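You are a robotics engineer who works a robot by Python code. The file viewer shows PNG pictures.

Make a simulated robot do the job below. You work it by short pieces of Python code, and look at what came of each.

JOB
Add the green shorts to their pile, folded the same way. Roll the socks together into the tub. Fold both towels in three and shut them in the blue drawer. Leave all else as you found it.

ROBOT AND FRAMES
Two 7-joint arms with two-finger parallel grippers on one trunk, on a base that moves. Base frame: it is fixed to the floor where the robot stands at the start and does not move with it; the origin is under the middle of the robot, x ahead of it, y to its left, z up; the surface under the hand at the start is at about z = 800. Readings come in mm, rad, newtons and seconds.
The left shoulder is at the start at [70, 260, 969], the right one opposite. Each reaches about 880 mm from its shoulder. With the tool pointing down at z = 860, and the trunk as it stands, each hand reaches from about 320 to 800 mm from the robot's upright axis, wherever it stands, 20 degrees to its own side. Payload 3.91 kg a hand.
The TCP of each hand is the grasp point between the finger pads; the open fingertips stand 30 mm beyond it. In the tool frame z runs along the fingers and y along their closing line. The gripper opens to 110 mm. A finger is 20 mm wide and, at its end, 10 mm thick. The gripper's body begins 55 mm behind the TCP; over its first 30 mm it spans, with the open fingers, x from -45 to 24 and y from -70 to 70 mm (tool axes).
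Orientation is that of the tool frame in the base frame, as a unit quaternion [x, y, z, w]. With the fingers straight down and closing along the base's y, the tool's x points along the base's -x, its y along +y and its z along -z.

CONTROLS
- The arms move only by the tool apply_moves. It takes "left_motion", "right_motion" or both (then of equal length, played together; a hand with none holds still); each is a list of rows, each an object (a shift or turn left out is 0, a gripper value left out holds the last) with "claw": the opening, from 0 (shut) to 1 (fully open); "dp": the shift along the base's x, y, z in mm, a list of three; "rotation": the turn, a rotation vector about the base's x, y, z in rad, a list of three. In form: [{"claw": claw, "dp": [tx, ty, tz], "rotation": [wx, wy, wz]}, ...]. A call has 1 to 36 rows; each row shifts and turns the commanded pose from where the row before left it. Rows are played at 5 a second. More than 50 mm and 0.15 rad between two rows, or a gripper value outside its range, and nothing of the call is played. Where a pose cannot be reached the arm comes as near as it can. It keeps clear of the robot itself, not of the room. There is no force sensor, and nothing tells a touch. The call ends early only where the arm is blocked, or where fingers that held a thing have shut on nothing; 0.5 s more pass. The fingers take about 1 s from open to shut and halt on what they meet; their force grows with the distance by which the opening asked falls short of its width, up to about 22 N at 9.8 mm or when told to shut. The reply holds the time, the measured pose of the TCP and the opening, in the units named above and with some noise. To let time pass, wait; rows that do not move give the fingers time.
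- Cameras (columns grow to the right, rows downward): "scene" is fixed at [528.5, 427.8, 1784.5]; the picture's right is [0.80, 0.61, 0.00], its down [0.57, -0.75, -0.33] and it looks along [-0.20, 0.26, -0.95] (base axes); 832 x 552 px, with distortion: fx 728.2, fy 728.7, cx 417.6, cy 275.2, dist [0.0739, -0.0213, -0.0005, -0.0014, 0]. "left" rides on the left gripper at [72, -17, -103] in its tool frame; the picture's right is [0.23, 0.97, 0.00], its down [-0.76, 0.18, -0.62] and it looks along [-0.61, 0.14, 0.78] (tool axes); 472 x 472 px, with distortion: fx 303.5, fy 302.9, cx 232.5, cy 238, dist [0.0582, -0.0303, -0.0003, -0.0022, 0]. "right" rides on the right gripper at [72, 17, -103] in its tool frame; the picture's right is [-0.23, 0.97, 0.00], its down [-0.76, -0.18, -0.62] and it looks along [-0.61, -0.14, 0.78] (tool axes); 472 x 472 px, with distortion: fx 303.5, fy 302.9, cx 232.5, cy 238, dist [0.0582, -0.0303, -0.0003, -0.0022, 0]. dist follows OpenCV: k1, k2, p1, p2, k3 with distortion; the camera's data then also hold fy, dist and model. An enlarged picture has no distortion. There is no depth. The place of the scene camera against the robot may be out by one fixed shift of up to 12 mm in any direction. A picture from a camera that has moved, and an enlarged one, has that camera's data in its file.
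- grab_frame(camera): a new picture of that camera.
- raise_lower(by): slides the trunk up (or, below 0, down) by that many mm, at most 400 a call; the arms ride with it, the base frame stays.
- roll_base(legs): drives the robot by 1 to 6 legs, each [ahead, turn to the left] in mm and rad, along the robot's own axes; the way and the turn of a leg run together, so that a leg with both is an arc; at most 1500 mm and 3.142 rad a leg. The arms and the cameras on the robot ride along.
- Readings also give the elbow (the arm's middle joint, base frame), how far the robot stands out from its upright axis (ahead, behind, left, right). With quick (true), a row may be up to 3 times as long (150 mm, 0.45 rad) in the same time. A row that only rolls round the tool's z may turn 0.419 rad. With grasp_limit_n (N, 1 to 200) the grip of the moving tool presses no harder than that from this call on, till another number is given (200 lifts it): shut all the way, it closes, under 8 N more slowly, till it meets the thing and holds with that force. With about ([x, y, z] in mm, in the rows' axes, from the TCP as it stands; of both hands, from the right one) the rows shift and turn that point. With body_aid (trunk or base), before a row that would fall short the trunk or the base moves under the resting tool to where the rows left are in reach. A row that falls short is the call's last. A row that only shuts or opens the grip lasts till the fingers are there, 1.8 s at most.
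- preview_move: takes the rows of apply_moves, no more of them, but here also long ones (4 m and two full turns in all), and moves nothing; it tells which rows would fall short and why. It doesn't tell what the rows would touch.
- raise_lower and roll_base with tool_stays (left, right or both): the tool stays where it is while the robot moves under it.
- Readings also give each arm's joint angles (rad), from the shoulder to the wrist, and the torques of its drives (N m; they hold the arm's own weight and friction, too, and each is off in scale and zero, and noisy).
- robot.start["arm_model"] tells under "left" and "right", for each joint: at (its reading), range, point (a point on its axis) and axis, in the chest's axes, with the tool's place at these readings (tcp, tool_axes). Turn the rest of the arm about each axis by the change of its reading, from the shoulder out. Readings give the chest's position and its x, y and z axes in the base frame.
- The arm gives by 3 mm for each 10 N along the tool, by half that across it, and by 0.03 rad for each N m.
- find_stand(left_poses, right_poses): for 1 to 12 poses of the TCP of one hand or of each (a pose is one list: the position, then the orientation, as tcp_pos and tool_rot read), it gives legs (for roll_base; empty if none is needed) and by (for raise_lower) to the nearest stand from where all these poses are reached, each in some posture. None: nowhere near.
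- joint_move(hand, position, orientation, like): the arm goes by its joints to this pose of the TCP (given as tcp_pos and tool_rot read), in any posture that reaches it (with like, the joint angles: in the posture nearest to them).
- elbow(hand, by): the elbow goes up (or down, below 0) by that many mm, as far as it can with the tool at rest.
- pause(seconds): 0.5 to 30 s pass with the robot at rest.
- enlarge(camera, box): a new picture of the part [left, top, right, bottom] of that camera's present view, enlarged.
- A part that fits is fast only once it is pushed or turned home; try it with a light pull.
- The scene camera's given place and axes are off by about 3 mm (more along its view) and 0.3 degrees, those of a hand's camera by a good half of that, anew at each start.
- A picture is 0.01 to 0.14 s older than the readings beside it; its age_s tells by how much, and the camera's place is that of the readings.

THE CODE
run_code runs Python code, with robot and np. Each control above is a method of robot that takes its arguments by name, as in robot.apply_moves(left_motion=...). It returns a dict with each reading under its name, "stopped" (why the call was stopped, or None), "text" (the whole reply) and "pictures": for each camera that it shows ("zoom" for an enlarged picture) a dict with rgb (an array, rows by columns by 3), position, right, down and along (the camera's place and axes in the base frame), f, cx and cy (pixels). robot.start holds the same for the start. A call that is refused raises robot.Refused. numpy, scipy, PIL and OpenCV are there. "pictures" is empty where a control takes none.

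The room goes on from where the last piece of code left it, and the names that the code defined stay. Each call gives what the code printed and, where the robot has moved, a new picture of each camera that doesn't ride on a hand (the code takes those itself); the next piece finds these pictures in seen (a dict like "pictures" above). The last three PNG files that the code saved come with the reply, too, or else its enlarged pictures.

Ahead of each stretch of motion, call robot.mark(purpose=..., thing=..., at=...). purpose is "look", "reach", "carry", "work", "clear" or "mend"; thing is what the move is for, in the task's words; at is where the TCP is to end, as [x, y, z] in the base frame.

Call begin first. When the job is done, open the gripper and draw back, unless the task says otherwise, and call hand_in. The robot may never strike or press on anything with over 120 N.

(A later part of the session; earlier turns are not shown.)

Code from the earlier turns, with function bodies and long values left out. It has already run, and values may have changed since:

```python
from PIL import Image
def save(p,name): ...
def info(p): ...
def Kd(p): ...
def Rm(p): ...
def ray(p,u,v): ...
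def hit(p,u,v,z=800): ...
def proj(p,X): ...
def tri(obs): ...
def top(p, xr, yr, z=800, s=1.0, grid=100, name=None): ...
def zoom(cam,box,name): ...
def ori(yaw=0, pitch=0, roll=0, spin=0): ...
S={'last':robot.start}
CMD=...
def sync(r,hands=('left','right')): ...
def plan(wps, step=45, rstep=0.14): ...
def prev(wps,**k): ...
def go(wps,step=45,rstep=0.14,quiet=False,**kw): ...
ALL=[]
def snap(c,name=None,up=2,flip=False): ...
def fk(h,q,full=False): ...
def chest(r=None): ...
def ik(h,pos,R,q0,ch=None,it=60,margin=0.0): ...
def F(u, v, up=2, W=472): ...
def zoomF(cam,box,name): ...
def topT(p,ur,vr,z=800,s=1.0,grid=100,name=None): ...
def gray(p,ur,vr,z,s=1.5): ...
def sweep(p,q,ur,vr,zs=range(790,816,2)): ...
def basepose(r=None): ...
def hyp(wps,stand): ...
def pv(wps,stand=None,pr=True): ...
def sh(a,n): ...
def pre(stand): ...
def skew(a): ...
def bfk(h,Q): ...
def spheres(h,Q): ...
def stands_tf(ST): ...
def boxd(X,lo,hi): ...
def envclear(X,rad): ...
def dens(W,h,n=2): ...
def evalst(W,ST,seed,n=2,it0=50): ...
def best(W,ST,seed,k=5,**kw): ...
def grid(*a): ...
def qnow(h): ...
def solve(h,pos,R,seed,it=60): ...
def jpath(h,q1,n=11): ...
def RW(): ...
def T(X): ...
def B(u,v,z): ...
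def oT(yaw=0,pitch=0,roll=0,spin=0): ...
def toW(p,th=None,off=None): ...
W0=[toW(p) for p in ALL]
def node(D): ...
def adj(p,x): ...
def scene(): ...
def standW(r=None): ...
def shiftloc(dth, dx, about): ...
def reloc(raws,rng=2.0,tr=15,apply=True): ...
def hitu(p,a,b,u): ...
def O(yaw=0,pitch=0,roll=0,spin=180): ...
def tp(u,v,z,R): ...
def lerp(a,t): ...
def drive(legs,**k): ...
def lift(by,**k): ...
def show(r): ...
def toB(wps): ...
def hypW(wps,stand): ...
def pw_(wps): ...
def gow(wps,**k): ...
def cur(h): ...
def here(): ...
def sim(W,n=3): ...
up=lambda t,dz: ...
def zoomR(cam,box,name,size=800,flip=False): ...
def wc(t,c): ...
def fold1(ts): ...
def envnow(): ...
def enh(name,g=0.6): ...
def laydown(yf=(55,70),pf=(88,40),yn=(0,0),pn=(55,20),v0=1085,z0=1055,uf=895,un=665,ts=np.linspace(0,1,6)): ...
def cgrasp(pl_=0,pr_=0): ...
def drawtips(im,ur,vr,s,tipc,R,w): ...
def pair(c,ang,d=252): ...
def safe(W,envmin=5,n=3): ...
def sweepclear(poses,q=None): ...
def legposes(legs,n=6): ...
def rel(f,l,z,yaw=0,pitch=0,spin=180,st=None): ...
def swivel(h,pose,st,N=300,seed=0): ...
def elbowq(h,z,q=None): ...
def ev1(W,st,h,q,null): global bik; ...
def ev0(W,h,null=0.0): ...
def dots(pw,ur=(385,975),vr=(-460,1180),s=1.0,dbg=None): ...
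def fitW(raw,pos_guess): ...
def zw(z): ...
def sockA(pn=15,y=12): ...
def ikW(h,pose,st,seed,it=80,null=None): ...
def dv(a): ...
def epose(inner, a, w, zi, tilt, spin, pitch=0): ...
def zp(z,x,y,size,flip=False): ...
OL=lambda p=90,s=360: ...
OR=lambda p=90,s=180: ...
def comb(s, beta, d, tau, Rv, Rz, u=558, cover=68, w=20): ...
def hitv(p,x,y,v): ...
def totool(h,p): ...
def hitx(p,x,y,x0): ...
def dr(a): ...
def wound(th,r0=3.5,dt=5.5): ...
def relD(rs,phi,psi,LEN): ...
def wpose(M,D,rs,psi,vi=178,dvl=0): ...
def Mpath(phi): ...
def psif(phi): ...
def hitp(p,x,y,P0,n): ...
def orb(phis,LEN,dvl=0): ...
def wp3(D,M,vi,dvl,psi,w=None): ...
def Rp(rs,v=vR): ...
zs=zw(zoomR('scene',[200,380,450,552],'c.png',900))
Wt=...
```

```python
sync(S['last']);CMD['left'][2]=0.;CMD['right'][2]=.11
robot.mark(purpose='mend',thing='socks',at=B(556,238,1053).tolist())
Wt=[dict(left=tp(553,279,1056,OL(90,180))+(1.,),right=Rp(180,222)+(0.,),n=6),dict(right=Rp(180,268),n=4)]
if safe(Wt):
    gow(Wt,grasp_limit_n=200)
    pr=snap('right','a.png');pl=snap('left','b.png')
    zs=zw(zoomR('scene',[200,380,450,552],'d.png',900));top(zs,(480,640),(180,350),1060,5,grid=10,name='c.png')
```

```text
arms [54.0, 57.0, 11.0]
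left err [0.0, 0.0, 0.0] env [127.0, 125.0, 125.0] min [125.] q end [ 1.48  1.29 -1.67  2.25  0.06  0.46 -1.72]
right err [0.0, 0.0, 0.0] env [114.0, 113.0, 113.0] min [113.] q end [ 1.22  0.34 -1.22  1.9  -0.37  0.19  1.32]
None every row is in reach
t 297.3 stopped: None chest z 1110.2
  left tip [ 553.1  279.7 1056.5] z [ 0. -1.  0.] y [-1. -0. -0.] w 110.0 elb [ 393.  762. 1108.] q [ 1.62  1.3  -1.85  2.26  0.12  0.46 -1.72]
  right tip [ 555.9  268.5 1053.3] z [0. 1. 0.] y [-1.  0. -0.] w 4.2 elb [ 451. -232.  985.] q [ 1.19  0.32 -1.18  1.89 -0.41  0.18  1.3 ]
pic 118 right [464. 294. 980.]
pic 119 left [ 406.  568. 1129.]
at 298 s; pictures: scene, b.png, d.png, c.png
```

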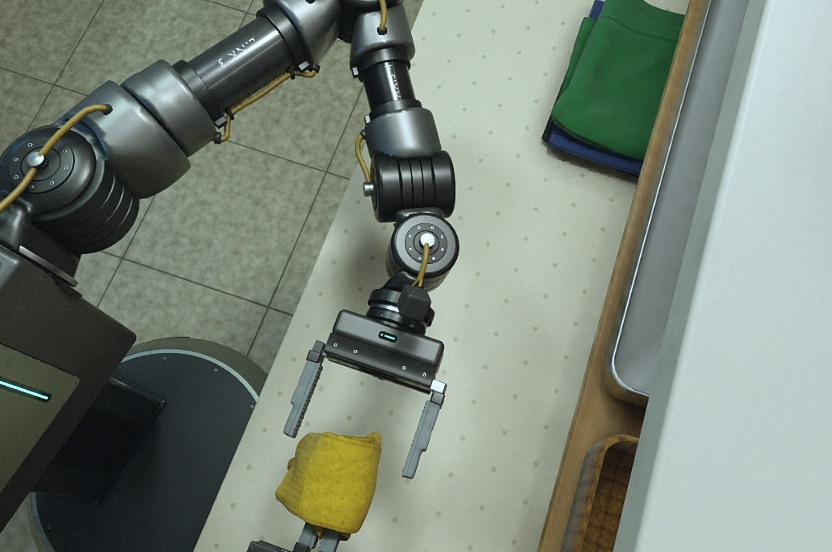

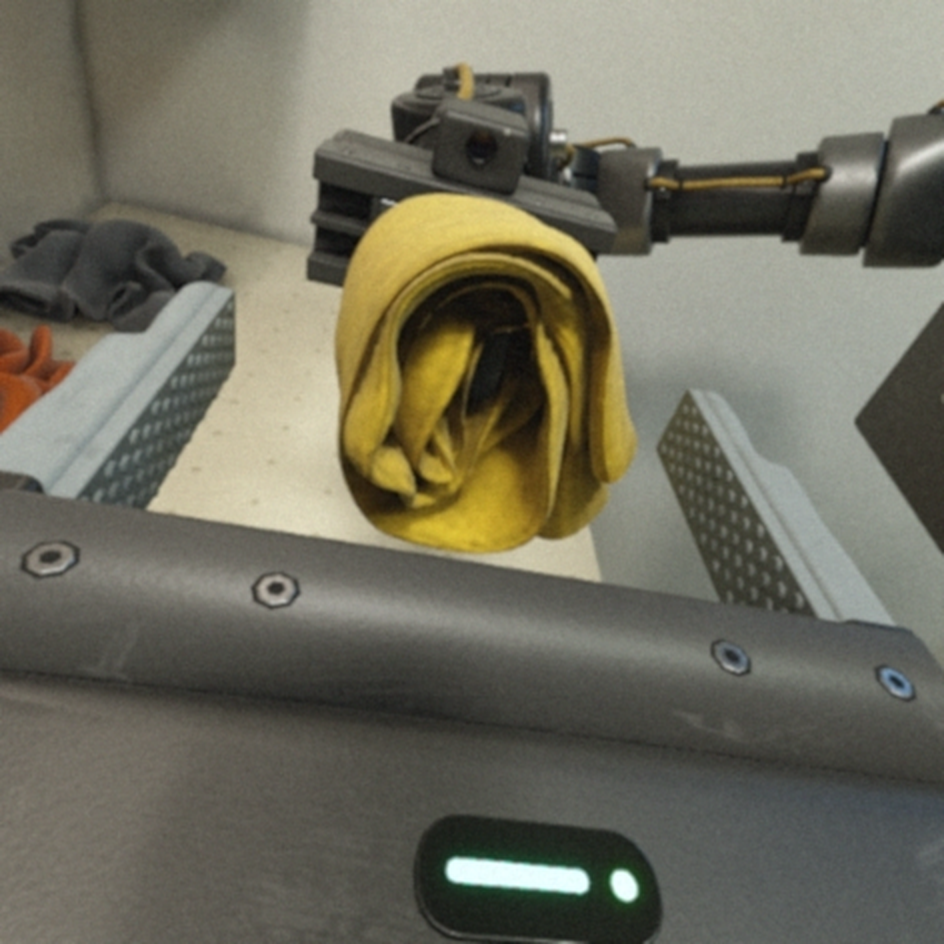

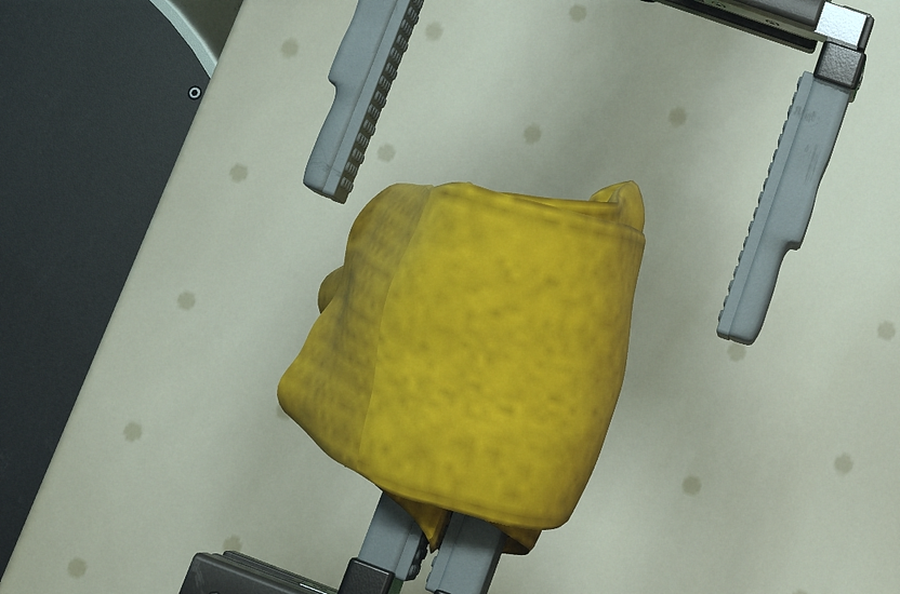

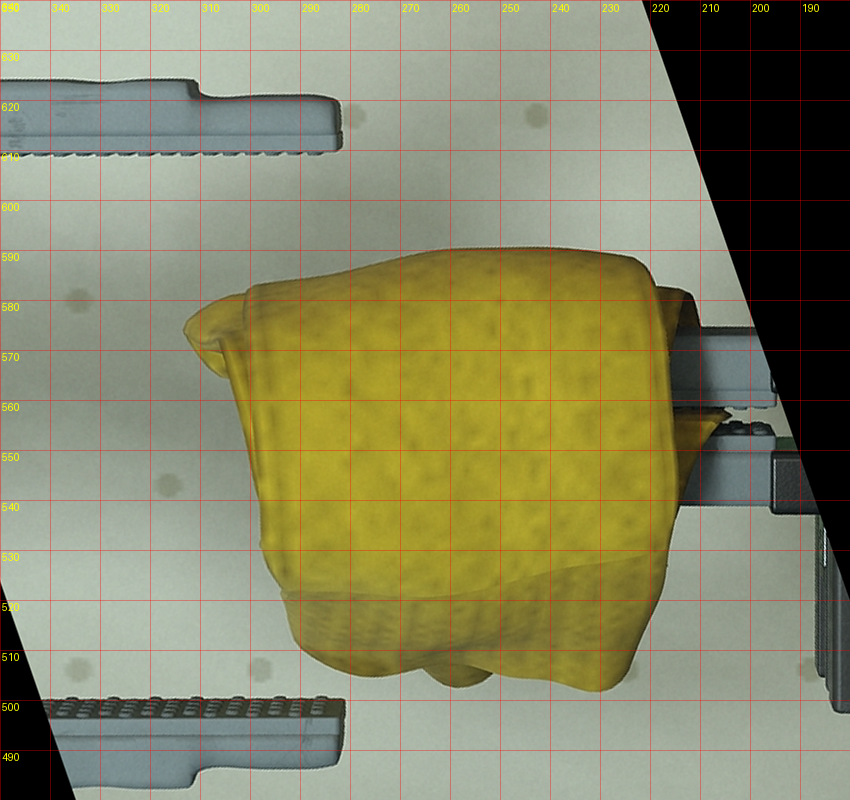

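```python
gow([dict(left=tp(555,279,1054,OL(90,180))+(0.,),n=7)])
pl=snap('left','b.png')
zs=zw(zoomR('scene',[200,380,450,552],'d.png',900));top(zs,(480,640),(180,350),1060,5,grid=10,name='c.png')
```

```text
t 301.7 stopped: None chest z 1110.2
  left tip [ 556.4  280.4 1054.1] z [ 0. -1. -0.] y [-1. -0.  0.] w 8.8 elb [ 394.  760. 1107.] q [ 1.61  1.3  -1.84  2.25  0.12  0.47 -1.72]
  right tip [ 554.3  268.1 1053. ] z [-0.01  1.    0.  ] y [-1.   -0.01 -0.  ] w 4.0 elb [ 451. -232.  984.] q [ 1.19  0.32 -1.18  1.89 -0.41  0.18  1.3 ]
pic 120 left [ 410.  570. 1127.]
at 302 s; pictures: scene, b.png, d.png, c.png
```

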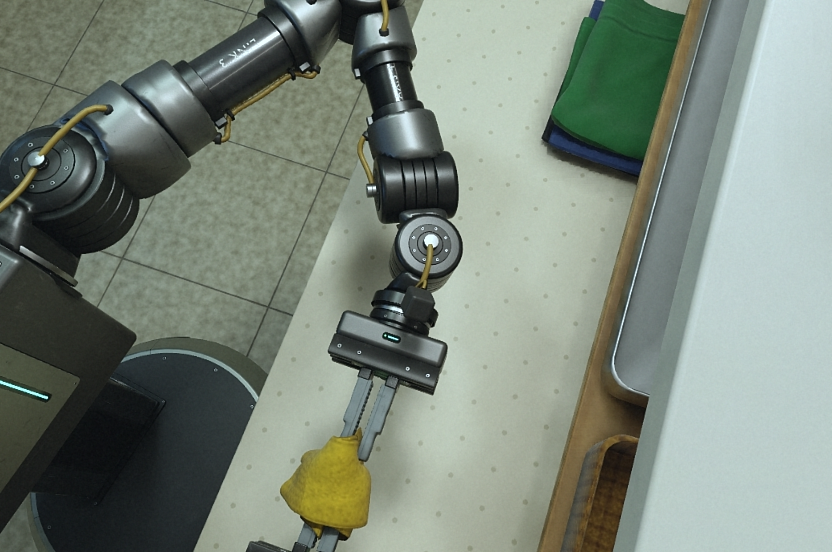

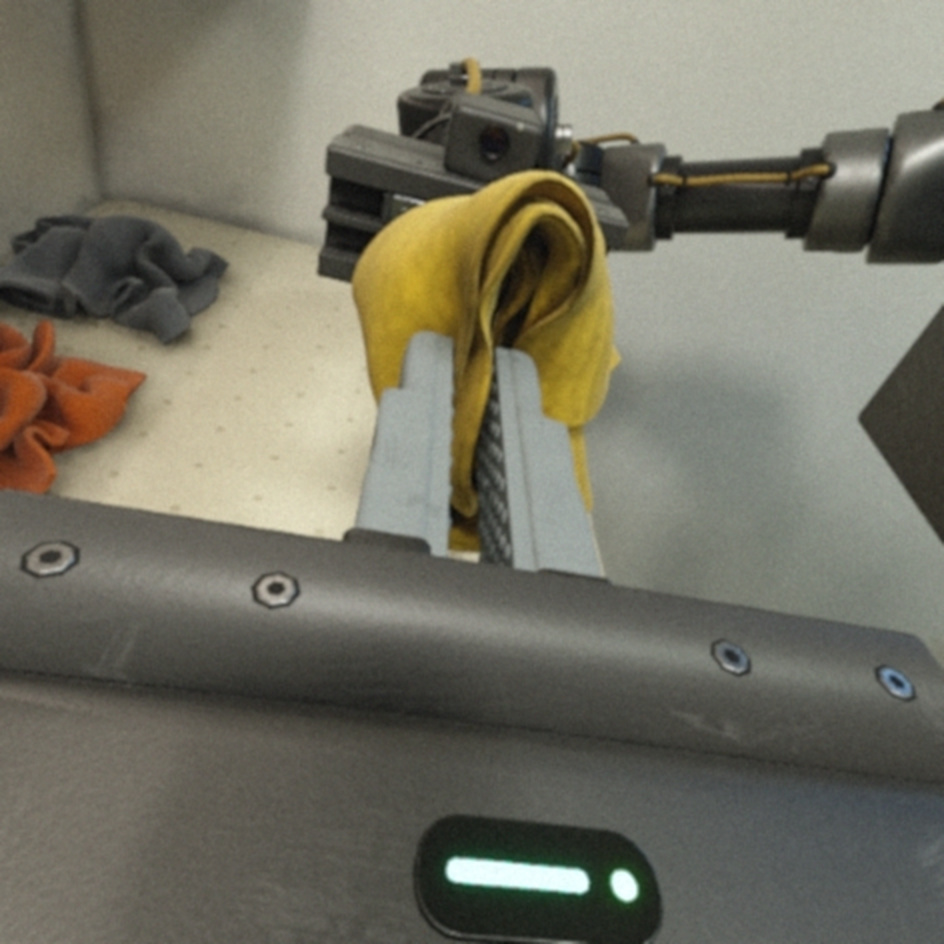

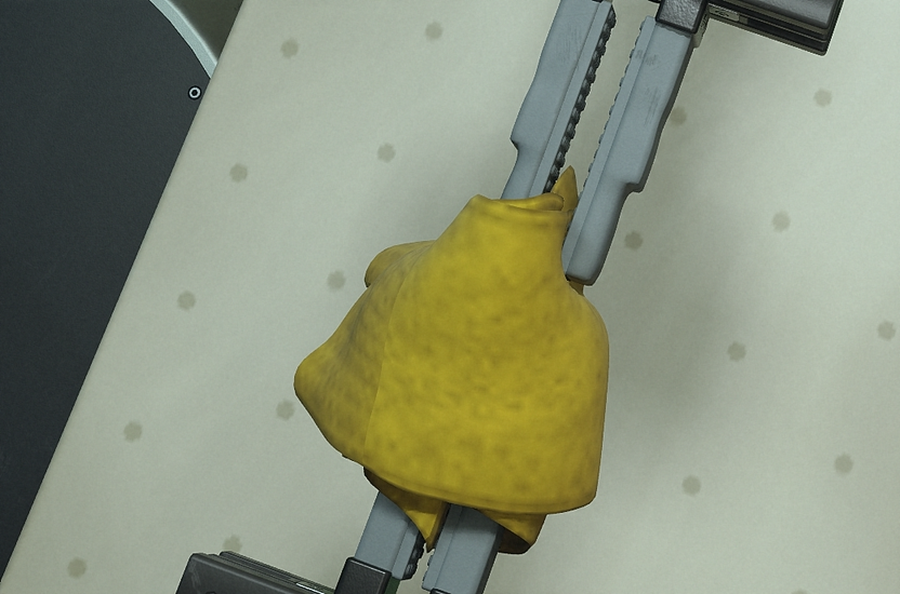

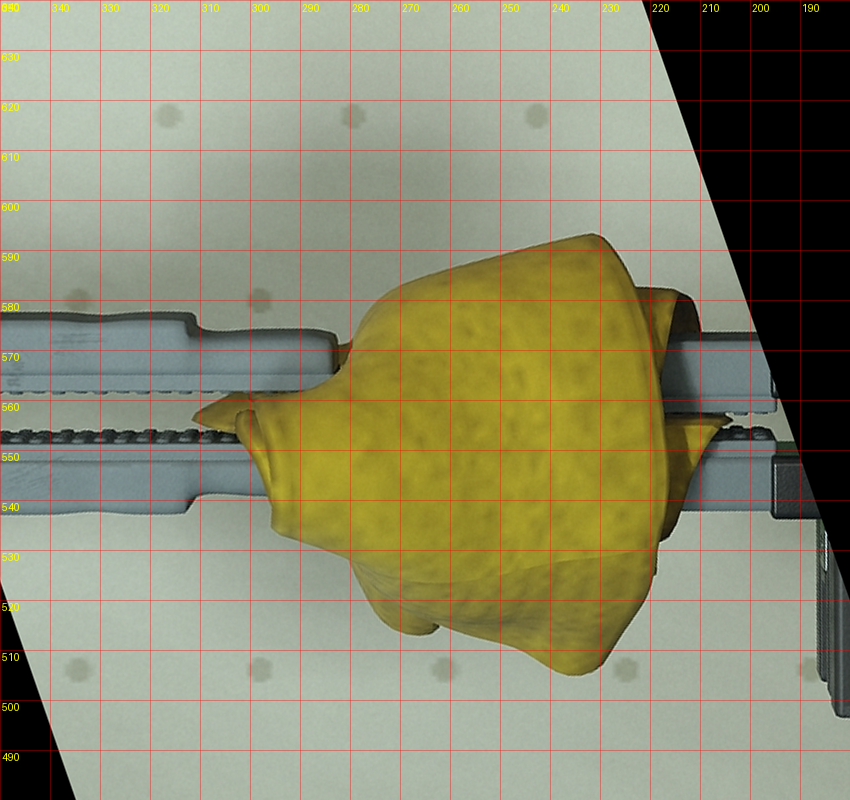

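```python
gow([dict(right=(None,None,.11))],quiet=True)
gow([dict(right=Rp(180,240),n=6)])
pl=snap('left','b.png');pr=snap('right','a.png')
zs=zw(zoomR('scene',[200,380,450,552],'d.png',900));top(zs,(480,640),(170,340),1060,5,grid=10,name='c.png');Image.open('a.png').save('a.png');Image.open('b.png').save('b.png')
```

```text
t 304.6 stopped: None chest z 1110.2
  left tip [ 554.8  277.8 1054.2] z [-0. -1.  0.] y [-1.  0.  0.] w 8.6 elb [ 397.  759. 1107.] q [ 1.61  1.29 -1.84  2.25  0.12  0.46 -1.72]
  right tip [ 555.6  241.5 1053. ] z [-0.  1.  0.] y [-1. -0. -0.] w 11.1 elb [ 440. -253.  985.] q [ 1.18  0.39 -1.16  1.92 -0.42  0.22  1.31]
pic 121 left [ 409.  567. 1126.]
pic 122 right [472. 269. 980.]
at 305 s; pictures: scene, c.png, a.png, b.png
```

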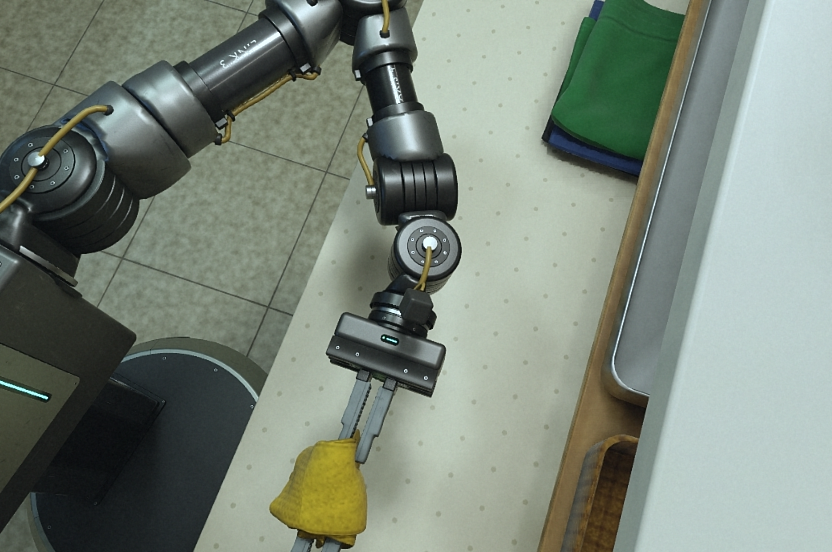

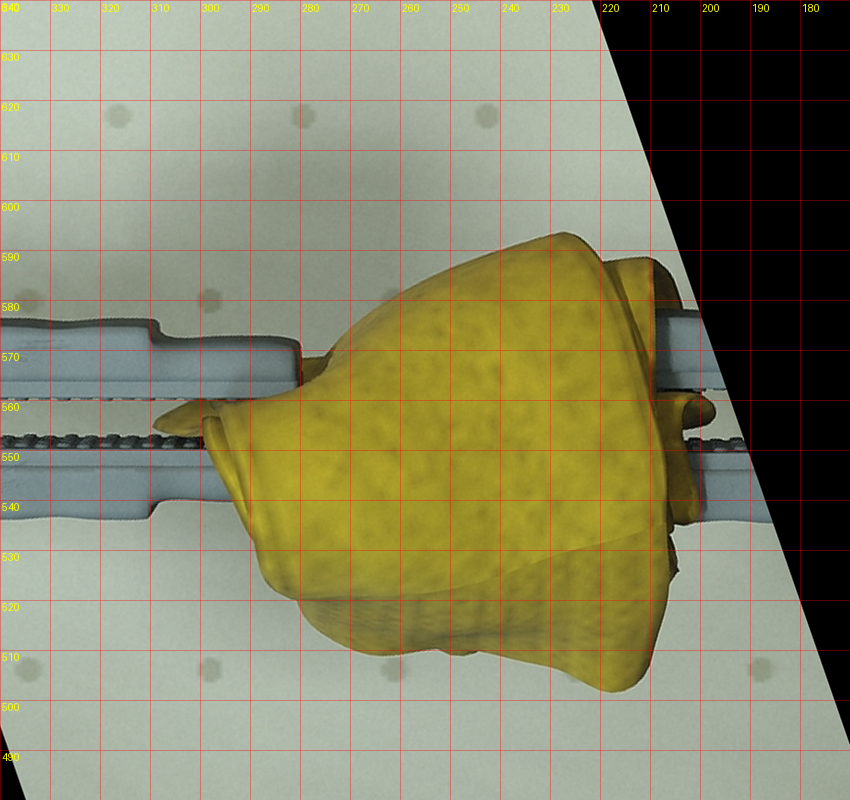

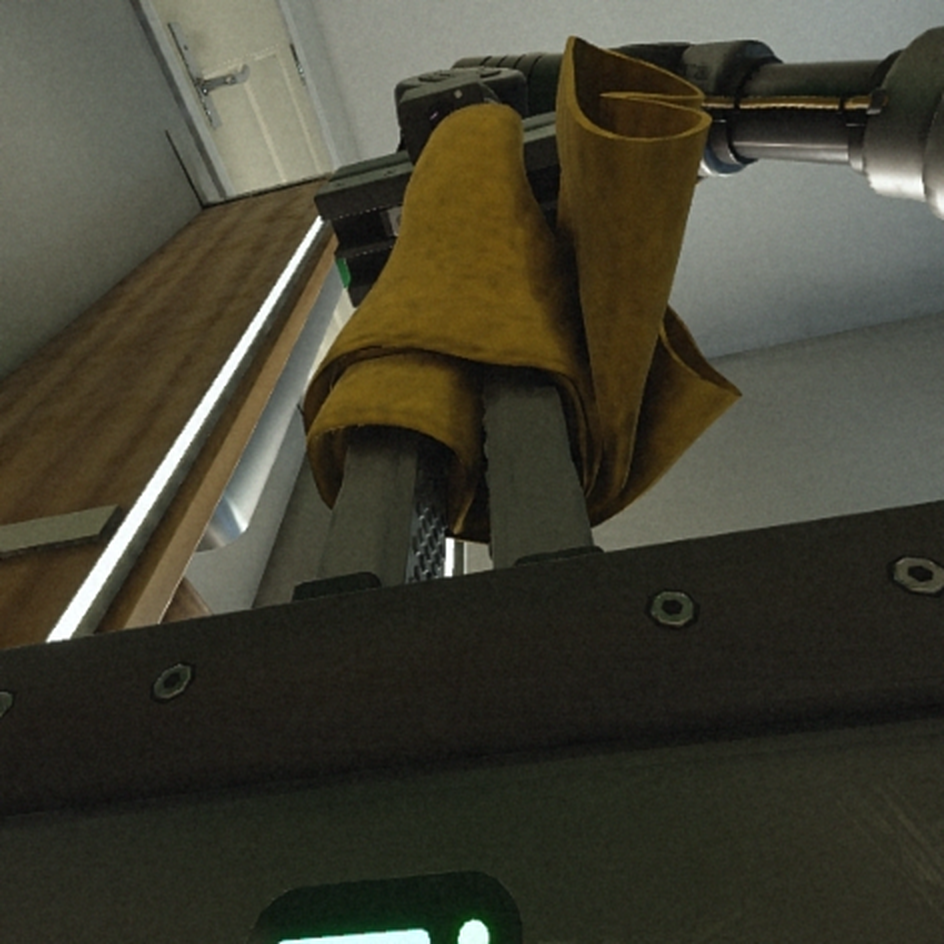

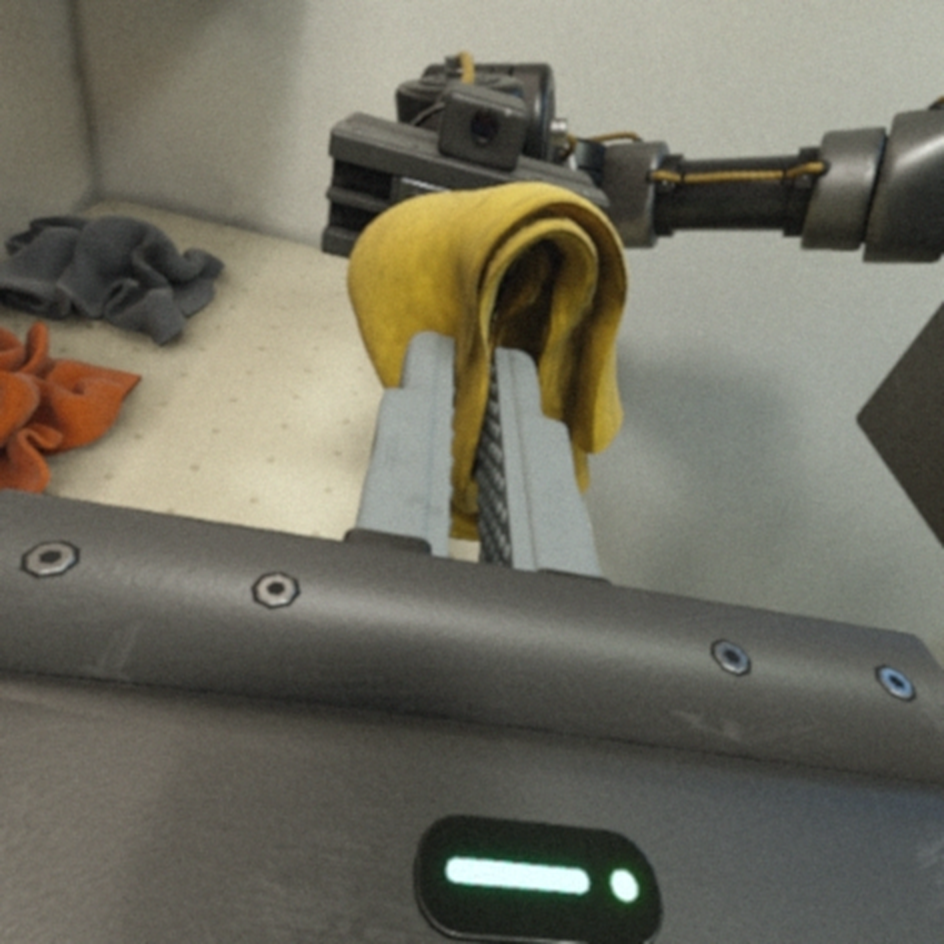

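```python
gow([dict(right=(None,None,0.))],quiet=True)
robot.mark(purpose='reach',thing='socks',at=B(552,283,1052).tolist())
gow([dict(left=tp(548,284,1053,OL(90,180))+(.9,),n=4),dict(left=tp(548,254,1051,OL(90,180))+(.93,),n=3)])
pl=snap('left','b.png')
zs=zw(zoomR('scene',[200,380,450,552],'d.png',900));top(zs,(480,640),(170,340),1060,5,grid=10,name='c.png');Image.open('b.png').save('b.png')
```

```text
t 308.6 stopped: None chest z 1110.2
  left tip [ 548.1  254.  1051.7] z [-0. -1.  0.] y [-1.  0.  0.] w 102.5 elb [ 413.  749. 1105.] q [ 1.58  1.24 -1.83  2.28  0.13  0.38 -1.74]
  right tip [ 555.7  240.1 1052.8] z [-0.  1.  0.] y [-1. -0. -0.] w 3.8 elb [ 440. -255.  985.] q [ 1.18  0.39 -1.16  1.92 -0.42  0.23  1.31]
pic 123 left [ 410.  542. 1124.]
at 309 s; pictures: scene, d.png, c.png, b.png
```

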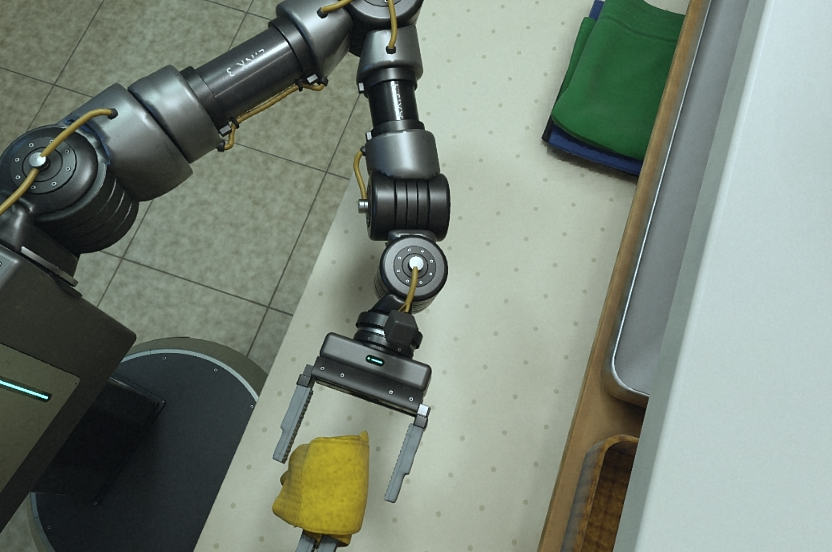

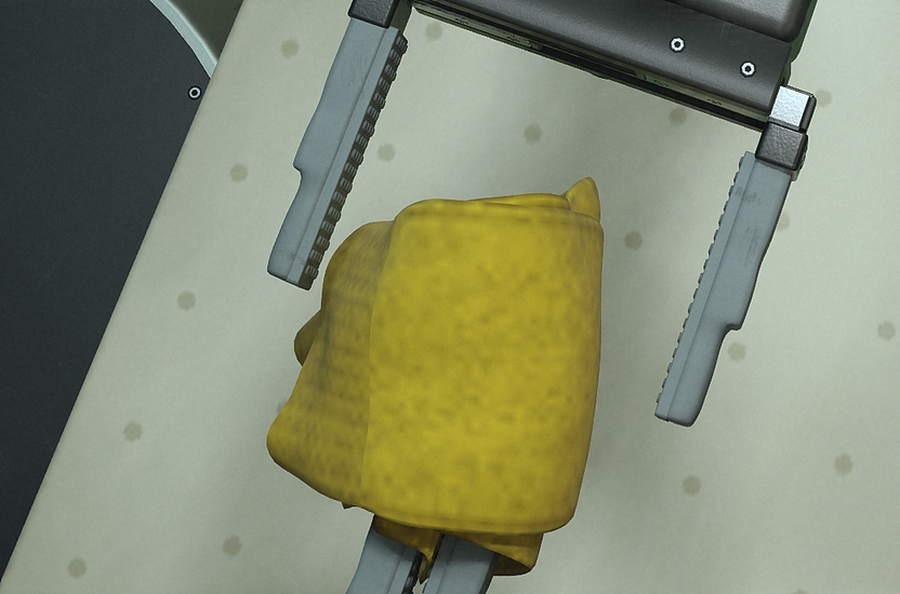

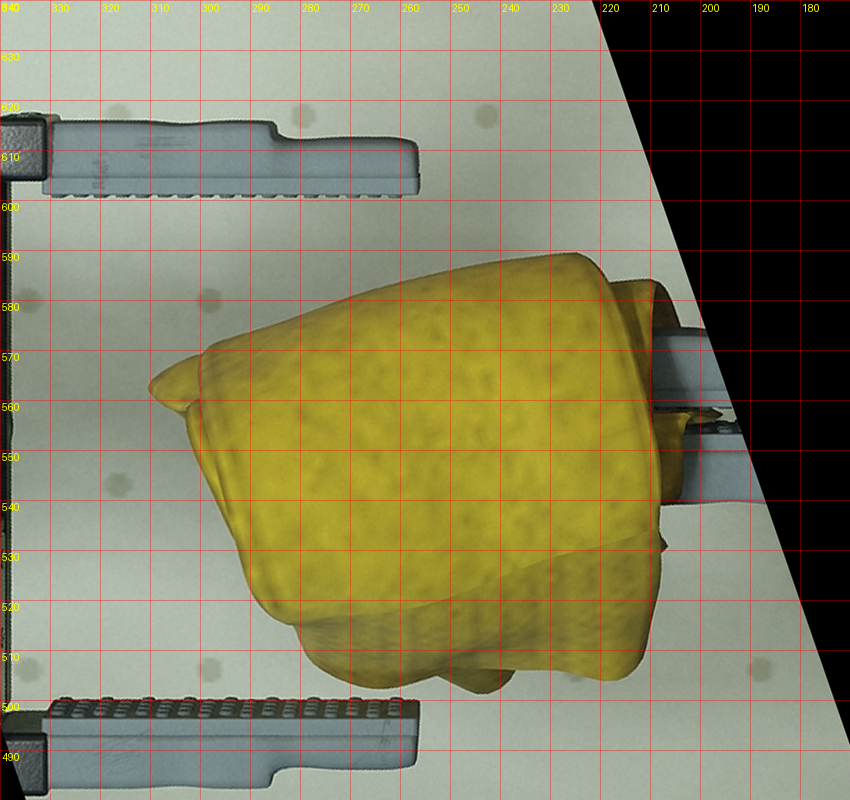

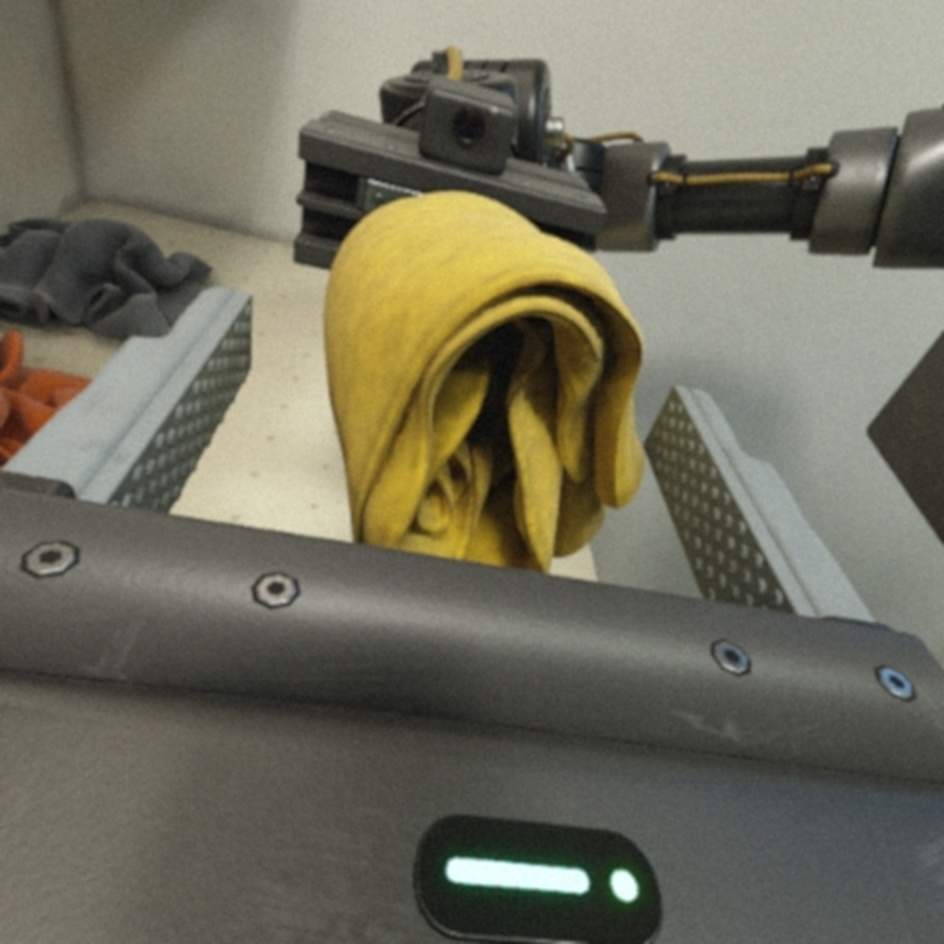

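```python
gow([dict(left=tp(551,251,1049,OL(90,180))+(0.,),n=7)],grasp_limit_n=15)
pl=snap('left','b.png')
if S['last']['left_grip_width']>12:
    robot.mark(purpose='clear',thing='socks',at=B(556,150,1053).tolist())
    gow([dict(right=(None,None,.075))],quiet=True)
    gow([dict(right=Rp(180,222),n=4),dict(right=Rp(180,182),n=4)])
pl=snap('left','b.png');pr=snap('right','a.png')
zs=zw(zoomR('scene',[200,380,450,552],'d.png',900));top(zs,(480,640),(170,340),1060,5,grid=10,name='c.png');Image.open('a.png').save('a.png');Image.open('b.png').save('b.png')
```

```text
t 313.6 stopped: None chest z 1110.2
  left tip [ 551.   252.8 1049.6] z [ 0. -1.  0.] y [-1. -0. -0.] w 21.2 elb [ 416.  747. 1103.] q [ 1.58  1.23 -1.83  2.28  0.13  0.38 -1.75]
  right tip [ 555.7  238.6 1052.5] z [-0.  1.  0.] y [-1. -0. -0.] w 3.8 elb [ 439. -256.  985.] q [ 1.18  0.39 -1.16  1.92 -0.42  0.23  1.31]
pic 124 left [ 413.  542. 1122.]
t 317.0 stopped: None chest z 1109.9
  left tip [ 550.8  251.  1048.7] z [-0. -1. -0.] y [-1.  0. -0.] w 16.8 elb [ 418.  746. 1103.] q [ 1.58  1.23 -1.83  2.28  0.13  0.37 -1.74]
  right tip [ 555.7  182.  1052.9] z [-0.  1. -0.] y [-1. -0. -0.] w 7.6 elb [ 413. -302.  991.] q [ 1.18  0.54 -1.13  1.96 -0.42  0.34  1.33]
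pic 125 left [ 414.  540. 1122.]
pic 126 right [491. 212. 980.]
at 317 s; pictures: scene, c.png, a.png, b.png
```

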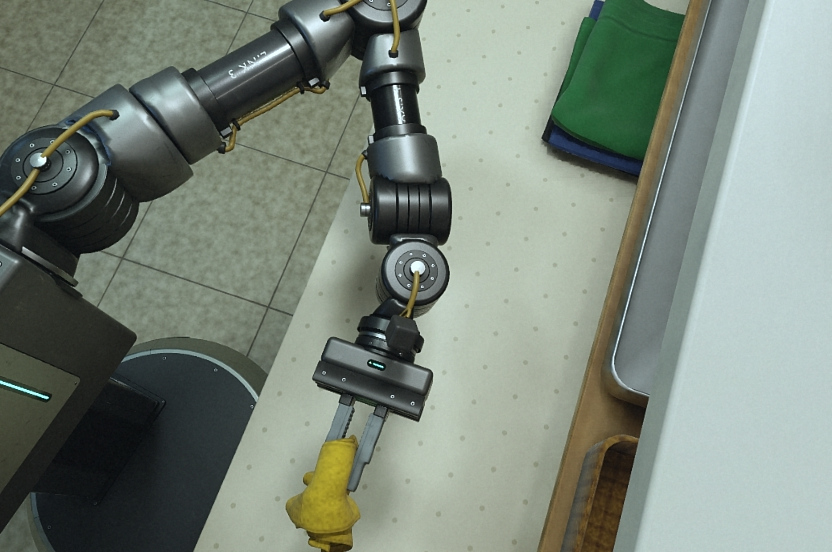

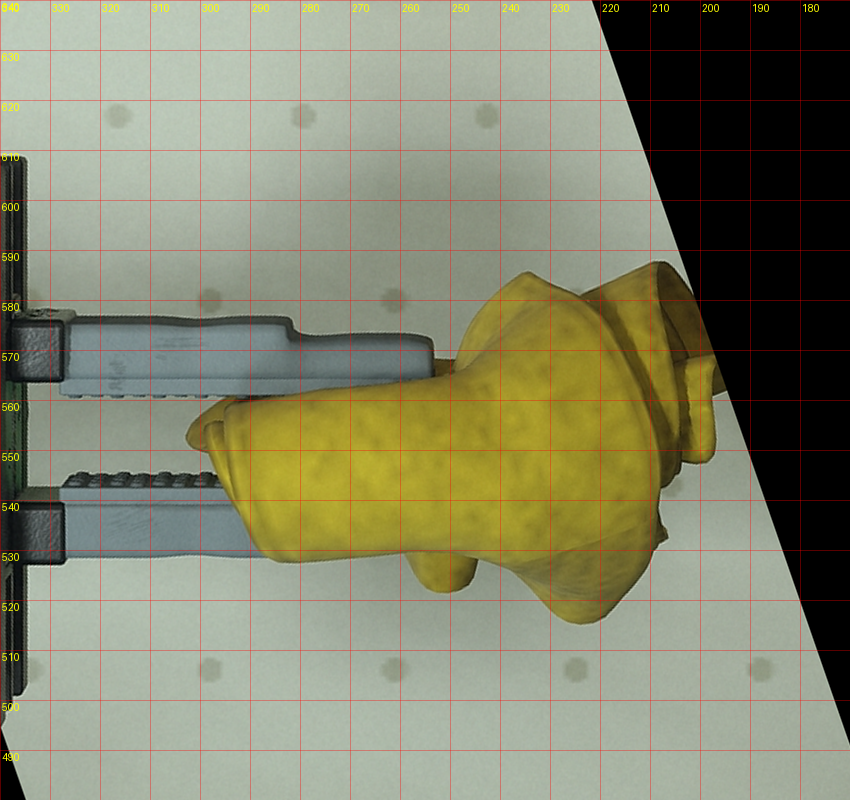

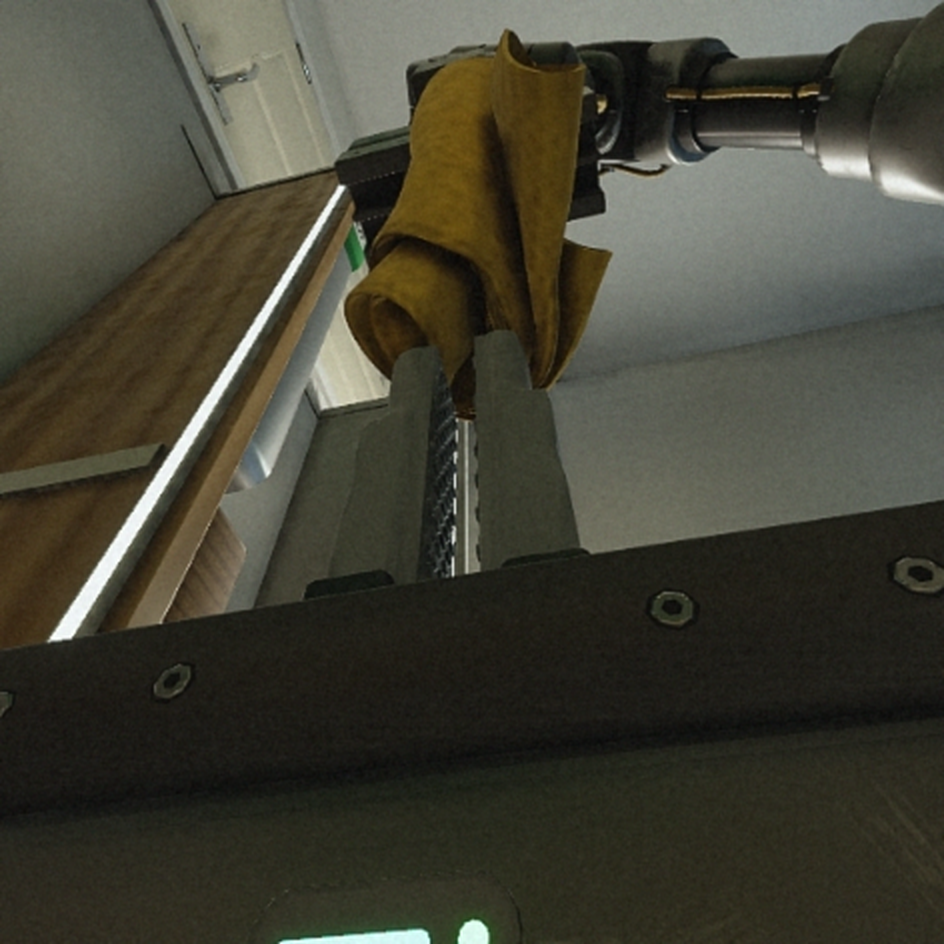

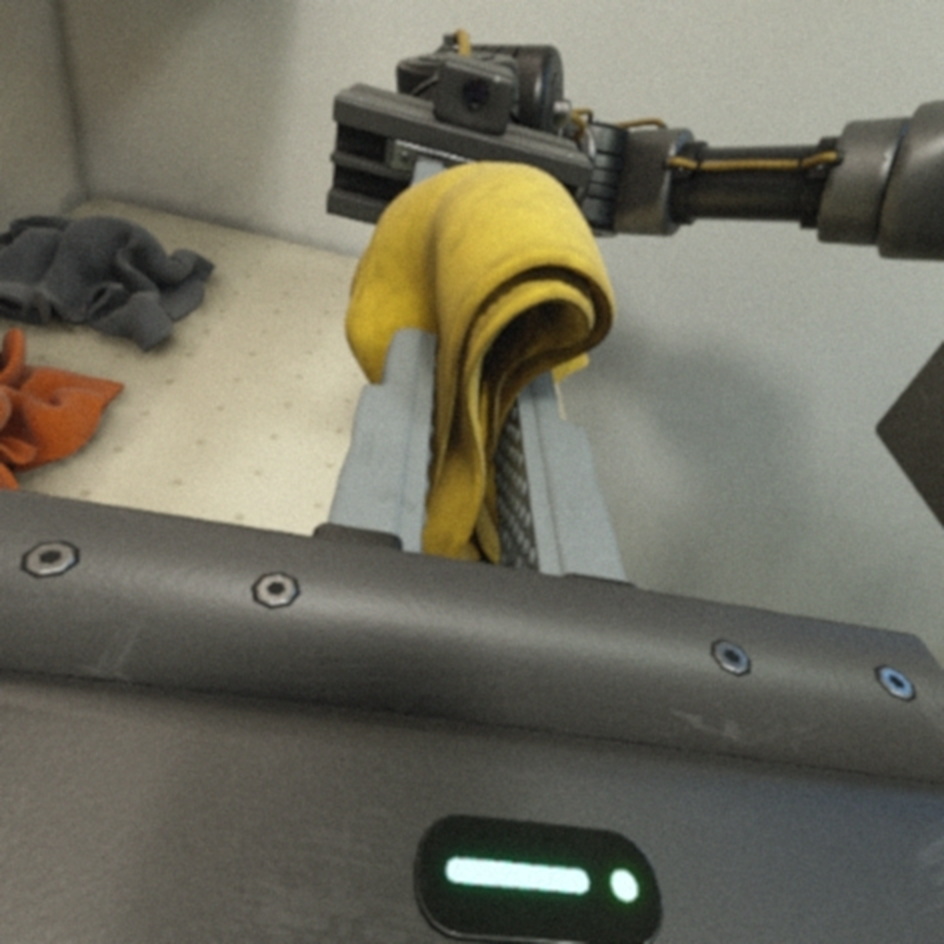

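```python
def crop(p,box,size,name=None,flip=False):
    im=Image.fromarray(p['rgb']).crop(box);im=im.resize((size,int(size*im.height/im.width)),Image.LANCZOS)
    if name: im.save(name)
    return im
crop(ALL[108],(260,50,472,200),1060,'a.png');crop(ALL[106],(250,20,472,170),1110,'b.png')
Image.fromarray(W0[9]['rgb']).resize((944,944),Image.LANCZOS).save('c.png')
```

```text
at 317 s; pictures: a.png, b.png, c.png
```

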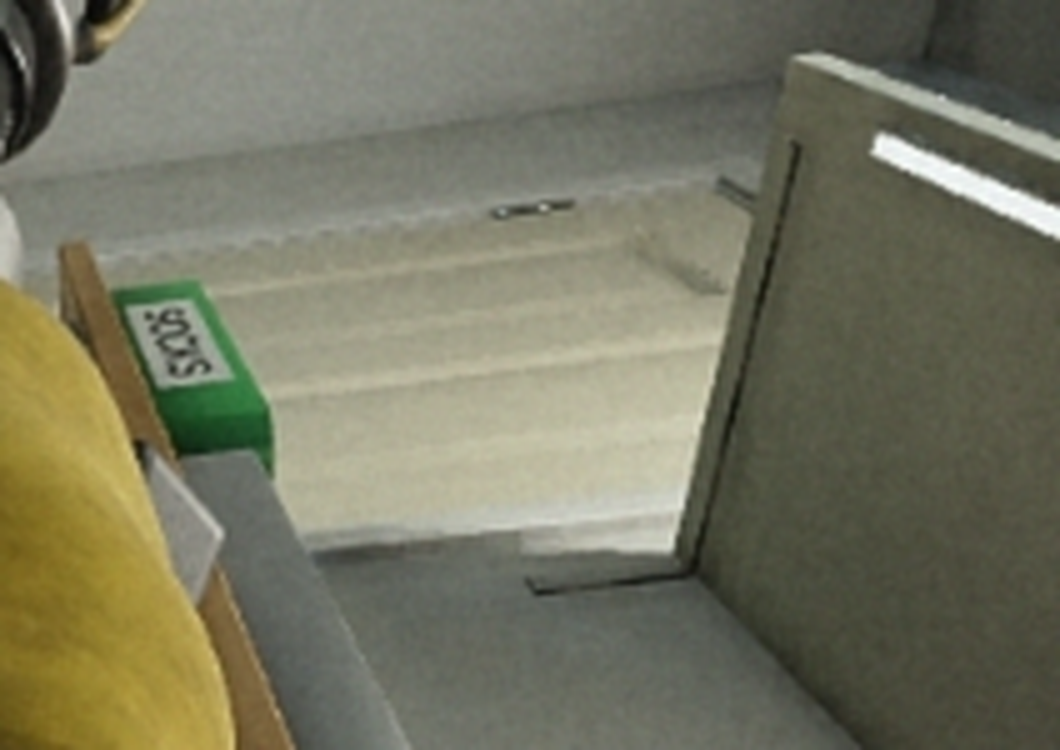

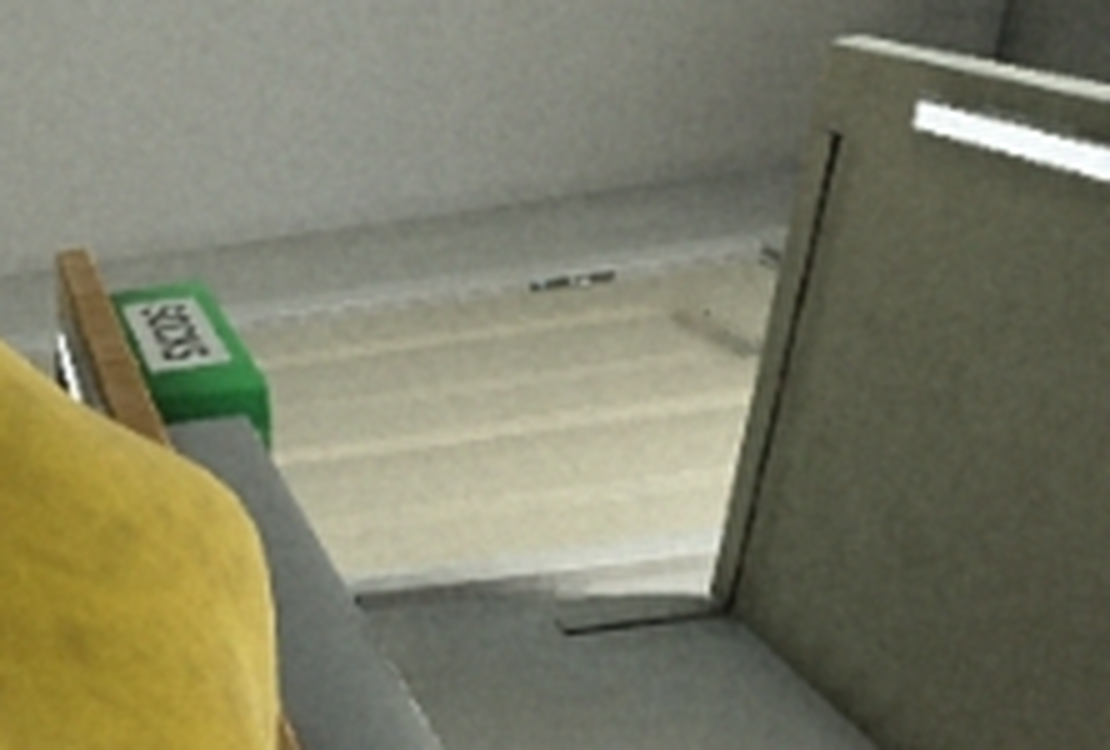

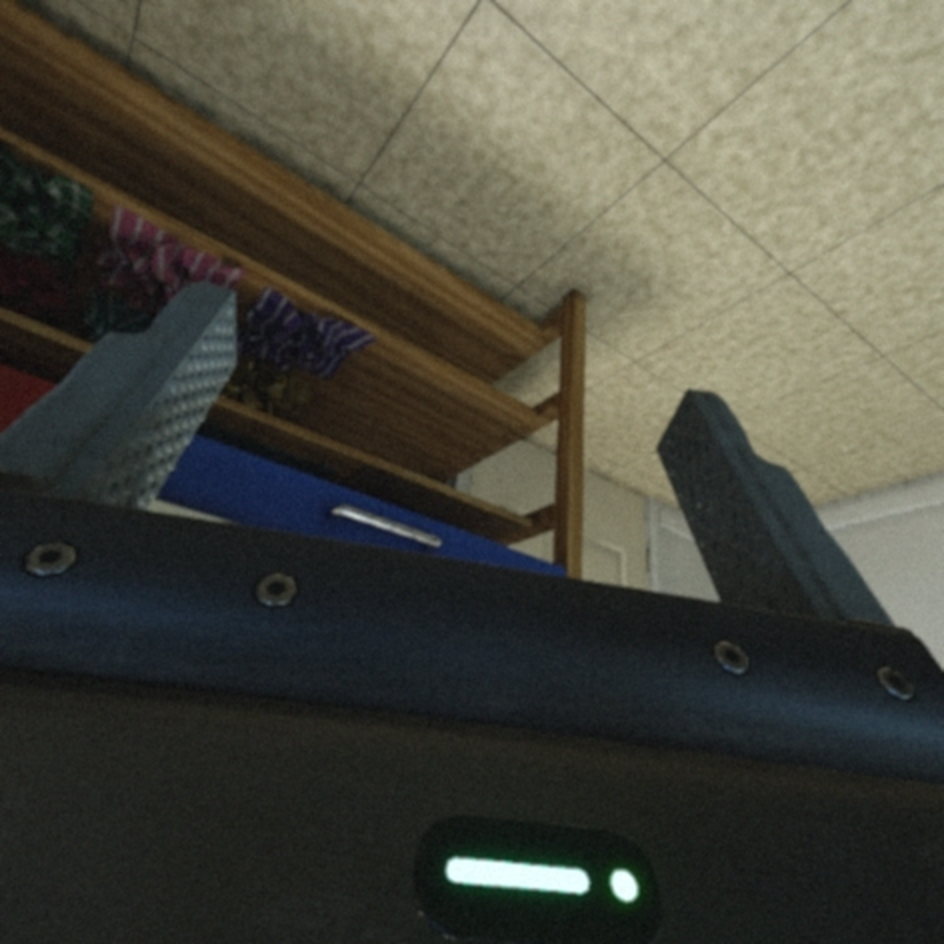

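```python
P8=toW(ALL[108]);P6=toW(ALL[106])
a=lambda x,y:(P8,260+x/5-.4,50+y/5-.4);b=lambda x,y:(P6,250+x/5-.4,20+y/5-.4)
for nm,pa,pb in[('shelf end top',(86,241),(83,250)),('shelf end bot',(61,246),(55,255)),('tub top far',(200,282),(200,280)),('tub top near',(268,405),(266,375)),('tray top far',(254,452),(246,417)),('upper front',(793,58),(836,40)),('upper back',(676,558),(714,598)),('label',(190,299),(190,296)),('label2',(234,377),(230,361))]:
    X,e=tri([a(*pa),b(*pb)]);print(nm,X.round(),np.round(e,1),'| u=745:',hitx(*a(*pa),745).round(),hitx(*b(*pb),745).round(),'| v=1170',hitv(*a(*pa),1170).round())
```

```text
shelf end top [ 731. 1168. 1180.] [1. 1.] | u=745: [ 745. 1221. 1186.] [ 745. 1241. 1184.] | v=1170 [ 731. 1170. 1181.]
shelf end bot [ 730. 1158. 1162.] [1.4 1.4] | u=745: [ 745. 1217. 1169.] [ 745. 1238. 1166.] | v=1170 [ 732. 1170. 1165.]
tub top far [ 736. 1070. 1237.] [0.8 0.8] | u=745: [ 745. 1101. 1243.] [ 745. 1113. 1242.] | v=1170 [ 765. 1170. 1255.]
tub top near [ 735.  863. 1236.] [0.3 0.3] | u=745: [ 745.  888. 1242.] [ 745.  900. 1243.] | v=1170 [ 852. 1170. 1304.]
tray top far [ 738.  812. 1220.] [0.1 0.1] | u=745: [ 745.  830. 1223.] [ 745.  838. 1224.] | v=1170 [ 885. 1170. 1296.]
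upper front [ 680. 1165. 1604.] [1.1 1.1] | u=745: [ 745. 1457. 1751.] [ 745. 1637. 1831.] | v=1170 [ 682. 1170. 1606.]
upper back [ 999. 1160. 1602.] [0.2 0.2] | u=745: [ 745.  675. 1357.] [ 745.  585. 1328.] | v=1170 [1004. 1170. 1607.]
label [ 740. 1054. 1229.] [0.5 0.5] | u=745: [ 745. 1071. 1232.] [ 745. 1077. 1231.] | v=1170 [ 775. 1170. 1249.]
label2 [ 744.  931. 1232.] [0.7 0.7] | u=745: [ 745.  933. 1233.] [ 745.  933. 1231.] | v=1170 [ 830. 1170. 1280.]
at 317 s; pictures: none, as the robot has not moved
```

```python
_envclear0=envclear
def envTub(X,rad):
    d=boxd(X,[725,-470,1143],[1000,1170,1182])-rad
    d=np.minimum(d,boxd(X,[730,-470,1143],[1000,830,1450])-rad);d=np.minimum(d,boxd(X,[675,-470,1590],[1000,1170,2200])-rad)
    d=np.minimum(d,990-X[...,0]-rad)
    dt=boxd(X[:,:-2],[380,-470,740],[1000,1170,800])-rad[:-2]+25
    return np.minimum(d.min(1),dt.min(1))
envclear=envTub
for yaw in(0,15):
    Wb=[dict(left=tp(600,950,1330,O(yaw,62,0,180))),dict(left=tp(800,980,1330,O(yaw,58,0,150))),dict(left=tp(870,980,1235,O(yaw,55,0,120)))]
    print(yaw);res=best(Wb,grid([100,130],[500,560,620,680,740,800],[0,15,30,45],[1110,1180,1250,1320]),dict(left=np.array([1.7,.7,-1.5,1.6,-.5,.3,-.8])),k=0)
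    ST=grid([100,130],[500,560,620,680,740,800],[0,15,30,45],[1110,1180,1250,1320]);q4=res['left']['Q'][:,:,3].min(0);ok=(res['left']['err']<1)&(res['left']['mar']>.15)&(q4>.9)
    for i in np.where(ok&(ST[:,1]<=680)&(ST[:,0]==130))[0]: print(ST[i],res['left']['mar'][i].round(2),q4[i].round(2),res['left']['env'][i].round(),res['left']['tr'][i].round(),end=' | ')
envclear=_envclear0
```

```text
0
left [ 2.56  0.74 -1.85  2.33 -1.12 -0.26 -0.19] [ 2.06  0.37 -1.99  1.28 -0.73 -0.11 -1.89]
[ 130.  500.   15. 1180.] 0.29 0.96 42.0 117.0 | [ 130.  500.   15. 1250.] 0.35 1.1 42.0 130.0 | [ 130.  500.   15. 1320.] 0.23 1.17 42.0 138.0 | [ 130.  560.   15. 1180.] 0.3 1.08 42.0 109.0 | [ 130.  560.   15. 1250.] 0.25 1.21 42.0 121.0 | [ 130.  620.   15. 1110.] 0.26 0.97 42.0 81.0 | [ 130.  620.   15. 1180.] 0.3 1.16 42.0 98.0 | [ 130.  620.   15. 1250.] 0.19 1.28 42.0 109.0 | [ 130.  680.   15. 1110.] 0.23 1.01 42.0 66.0 | [ 130.  680.   15. 1180.] 0.29 1.2 42.0 82.0 | [ 130.  680.   15. 1250.] 0.17 1.31 42.0 94.0 | [ 130.  680.   30. 1320.] 0.28 0.95 42.0 53.0 | 15
left [ 2.75  0.32 -1.95  2.05 -1.22 -0.08  0.13] [ 2.18 -0.01 -2.14  0.91 -0.92  0.03 -1.58]
[ 130.  500.   15. 1180.] 0.21 0.99 36.0 103.0 | [ 130.  500.   15. 1250.] 0.24 1.13 36.0 116.0 | [ 130.  500.   15. 1320.] 0.16 1.21 36.0 125.0 | [ 130.  560.   15. 1180.] 0.21 1.08 36.0 91.0 | [ 130.  560.   15. 1250.] 0.22 1.21 36.0 104.0 | [ 130.  620.   15. 1180.] 0.2 1.12 36.0 76.0 | [ 130.  620.   15. 1250.] 0.19 1.25 36.0 88.0 | [ 130.  680.   15. 1180.] 0.17 1.12 36.0 58.0 | [ 130.  680.   15. 1250.] 0.2 1.25 36.0 68.0 |
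at 317 s; pictures: none, as the robot has not moved
```

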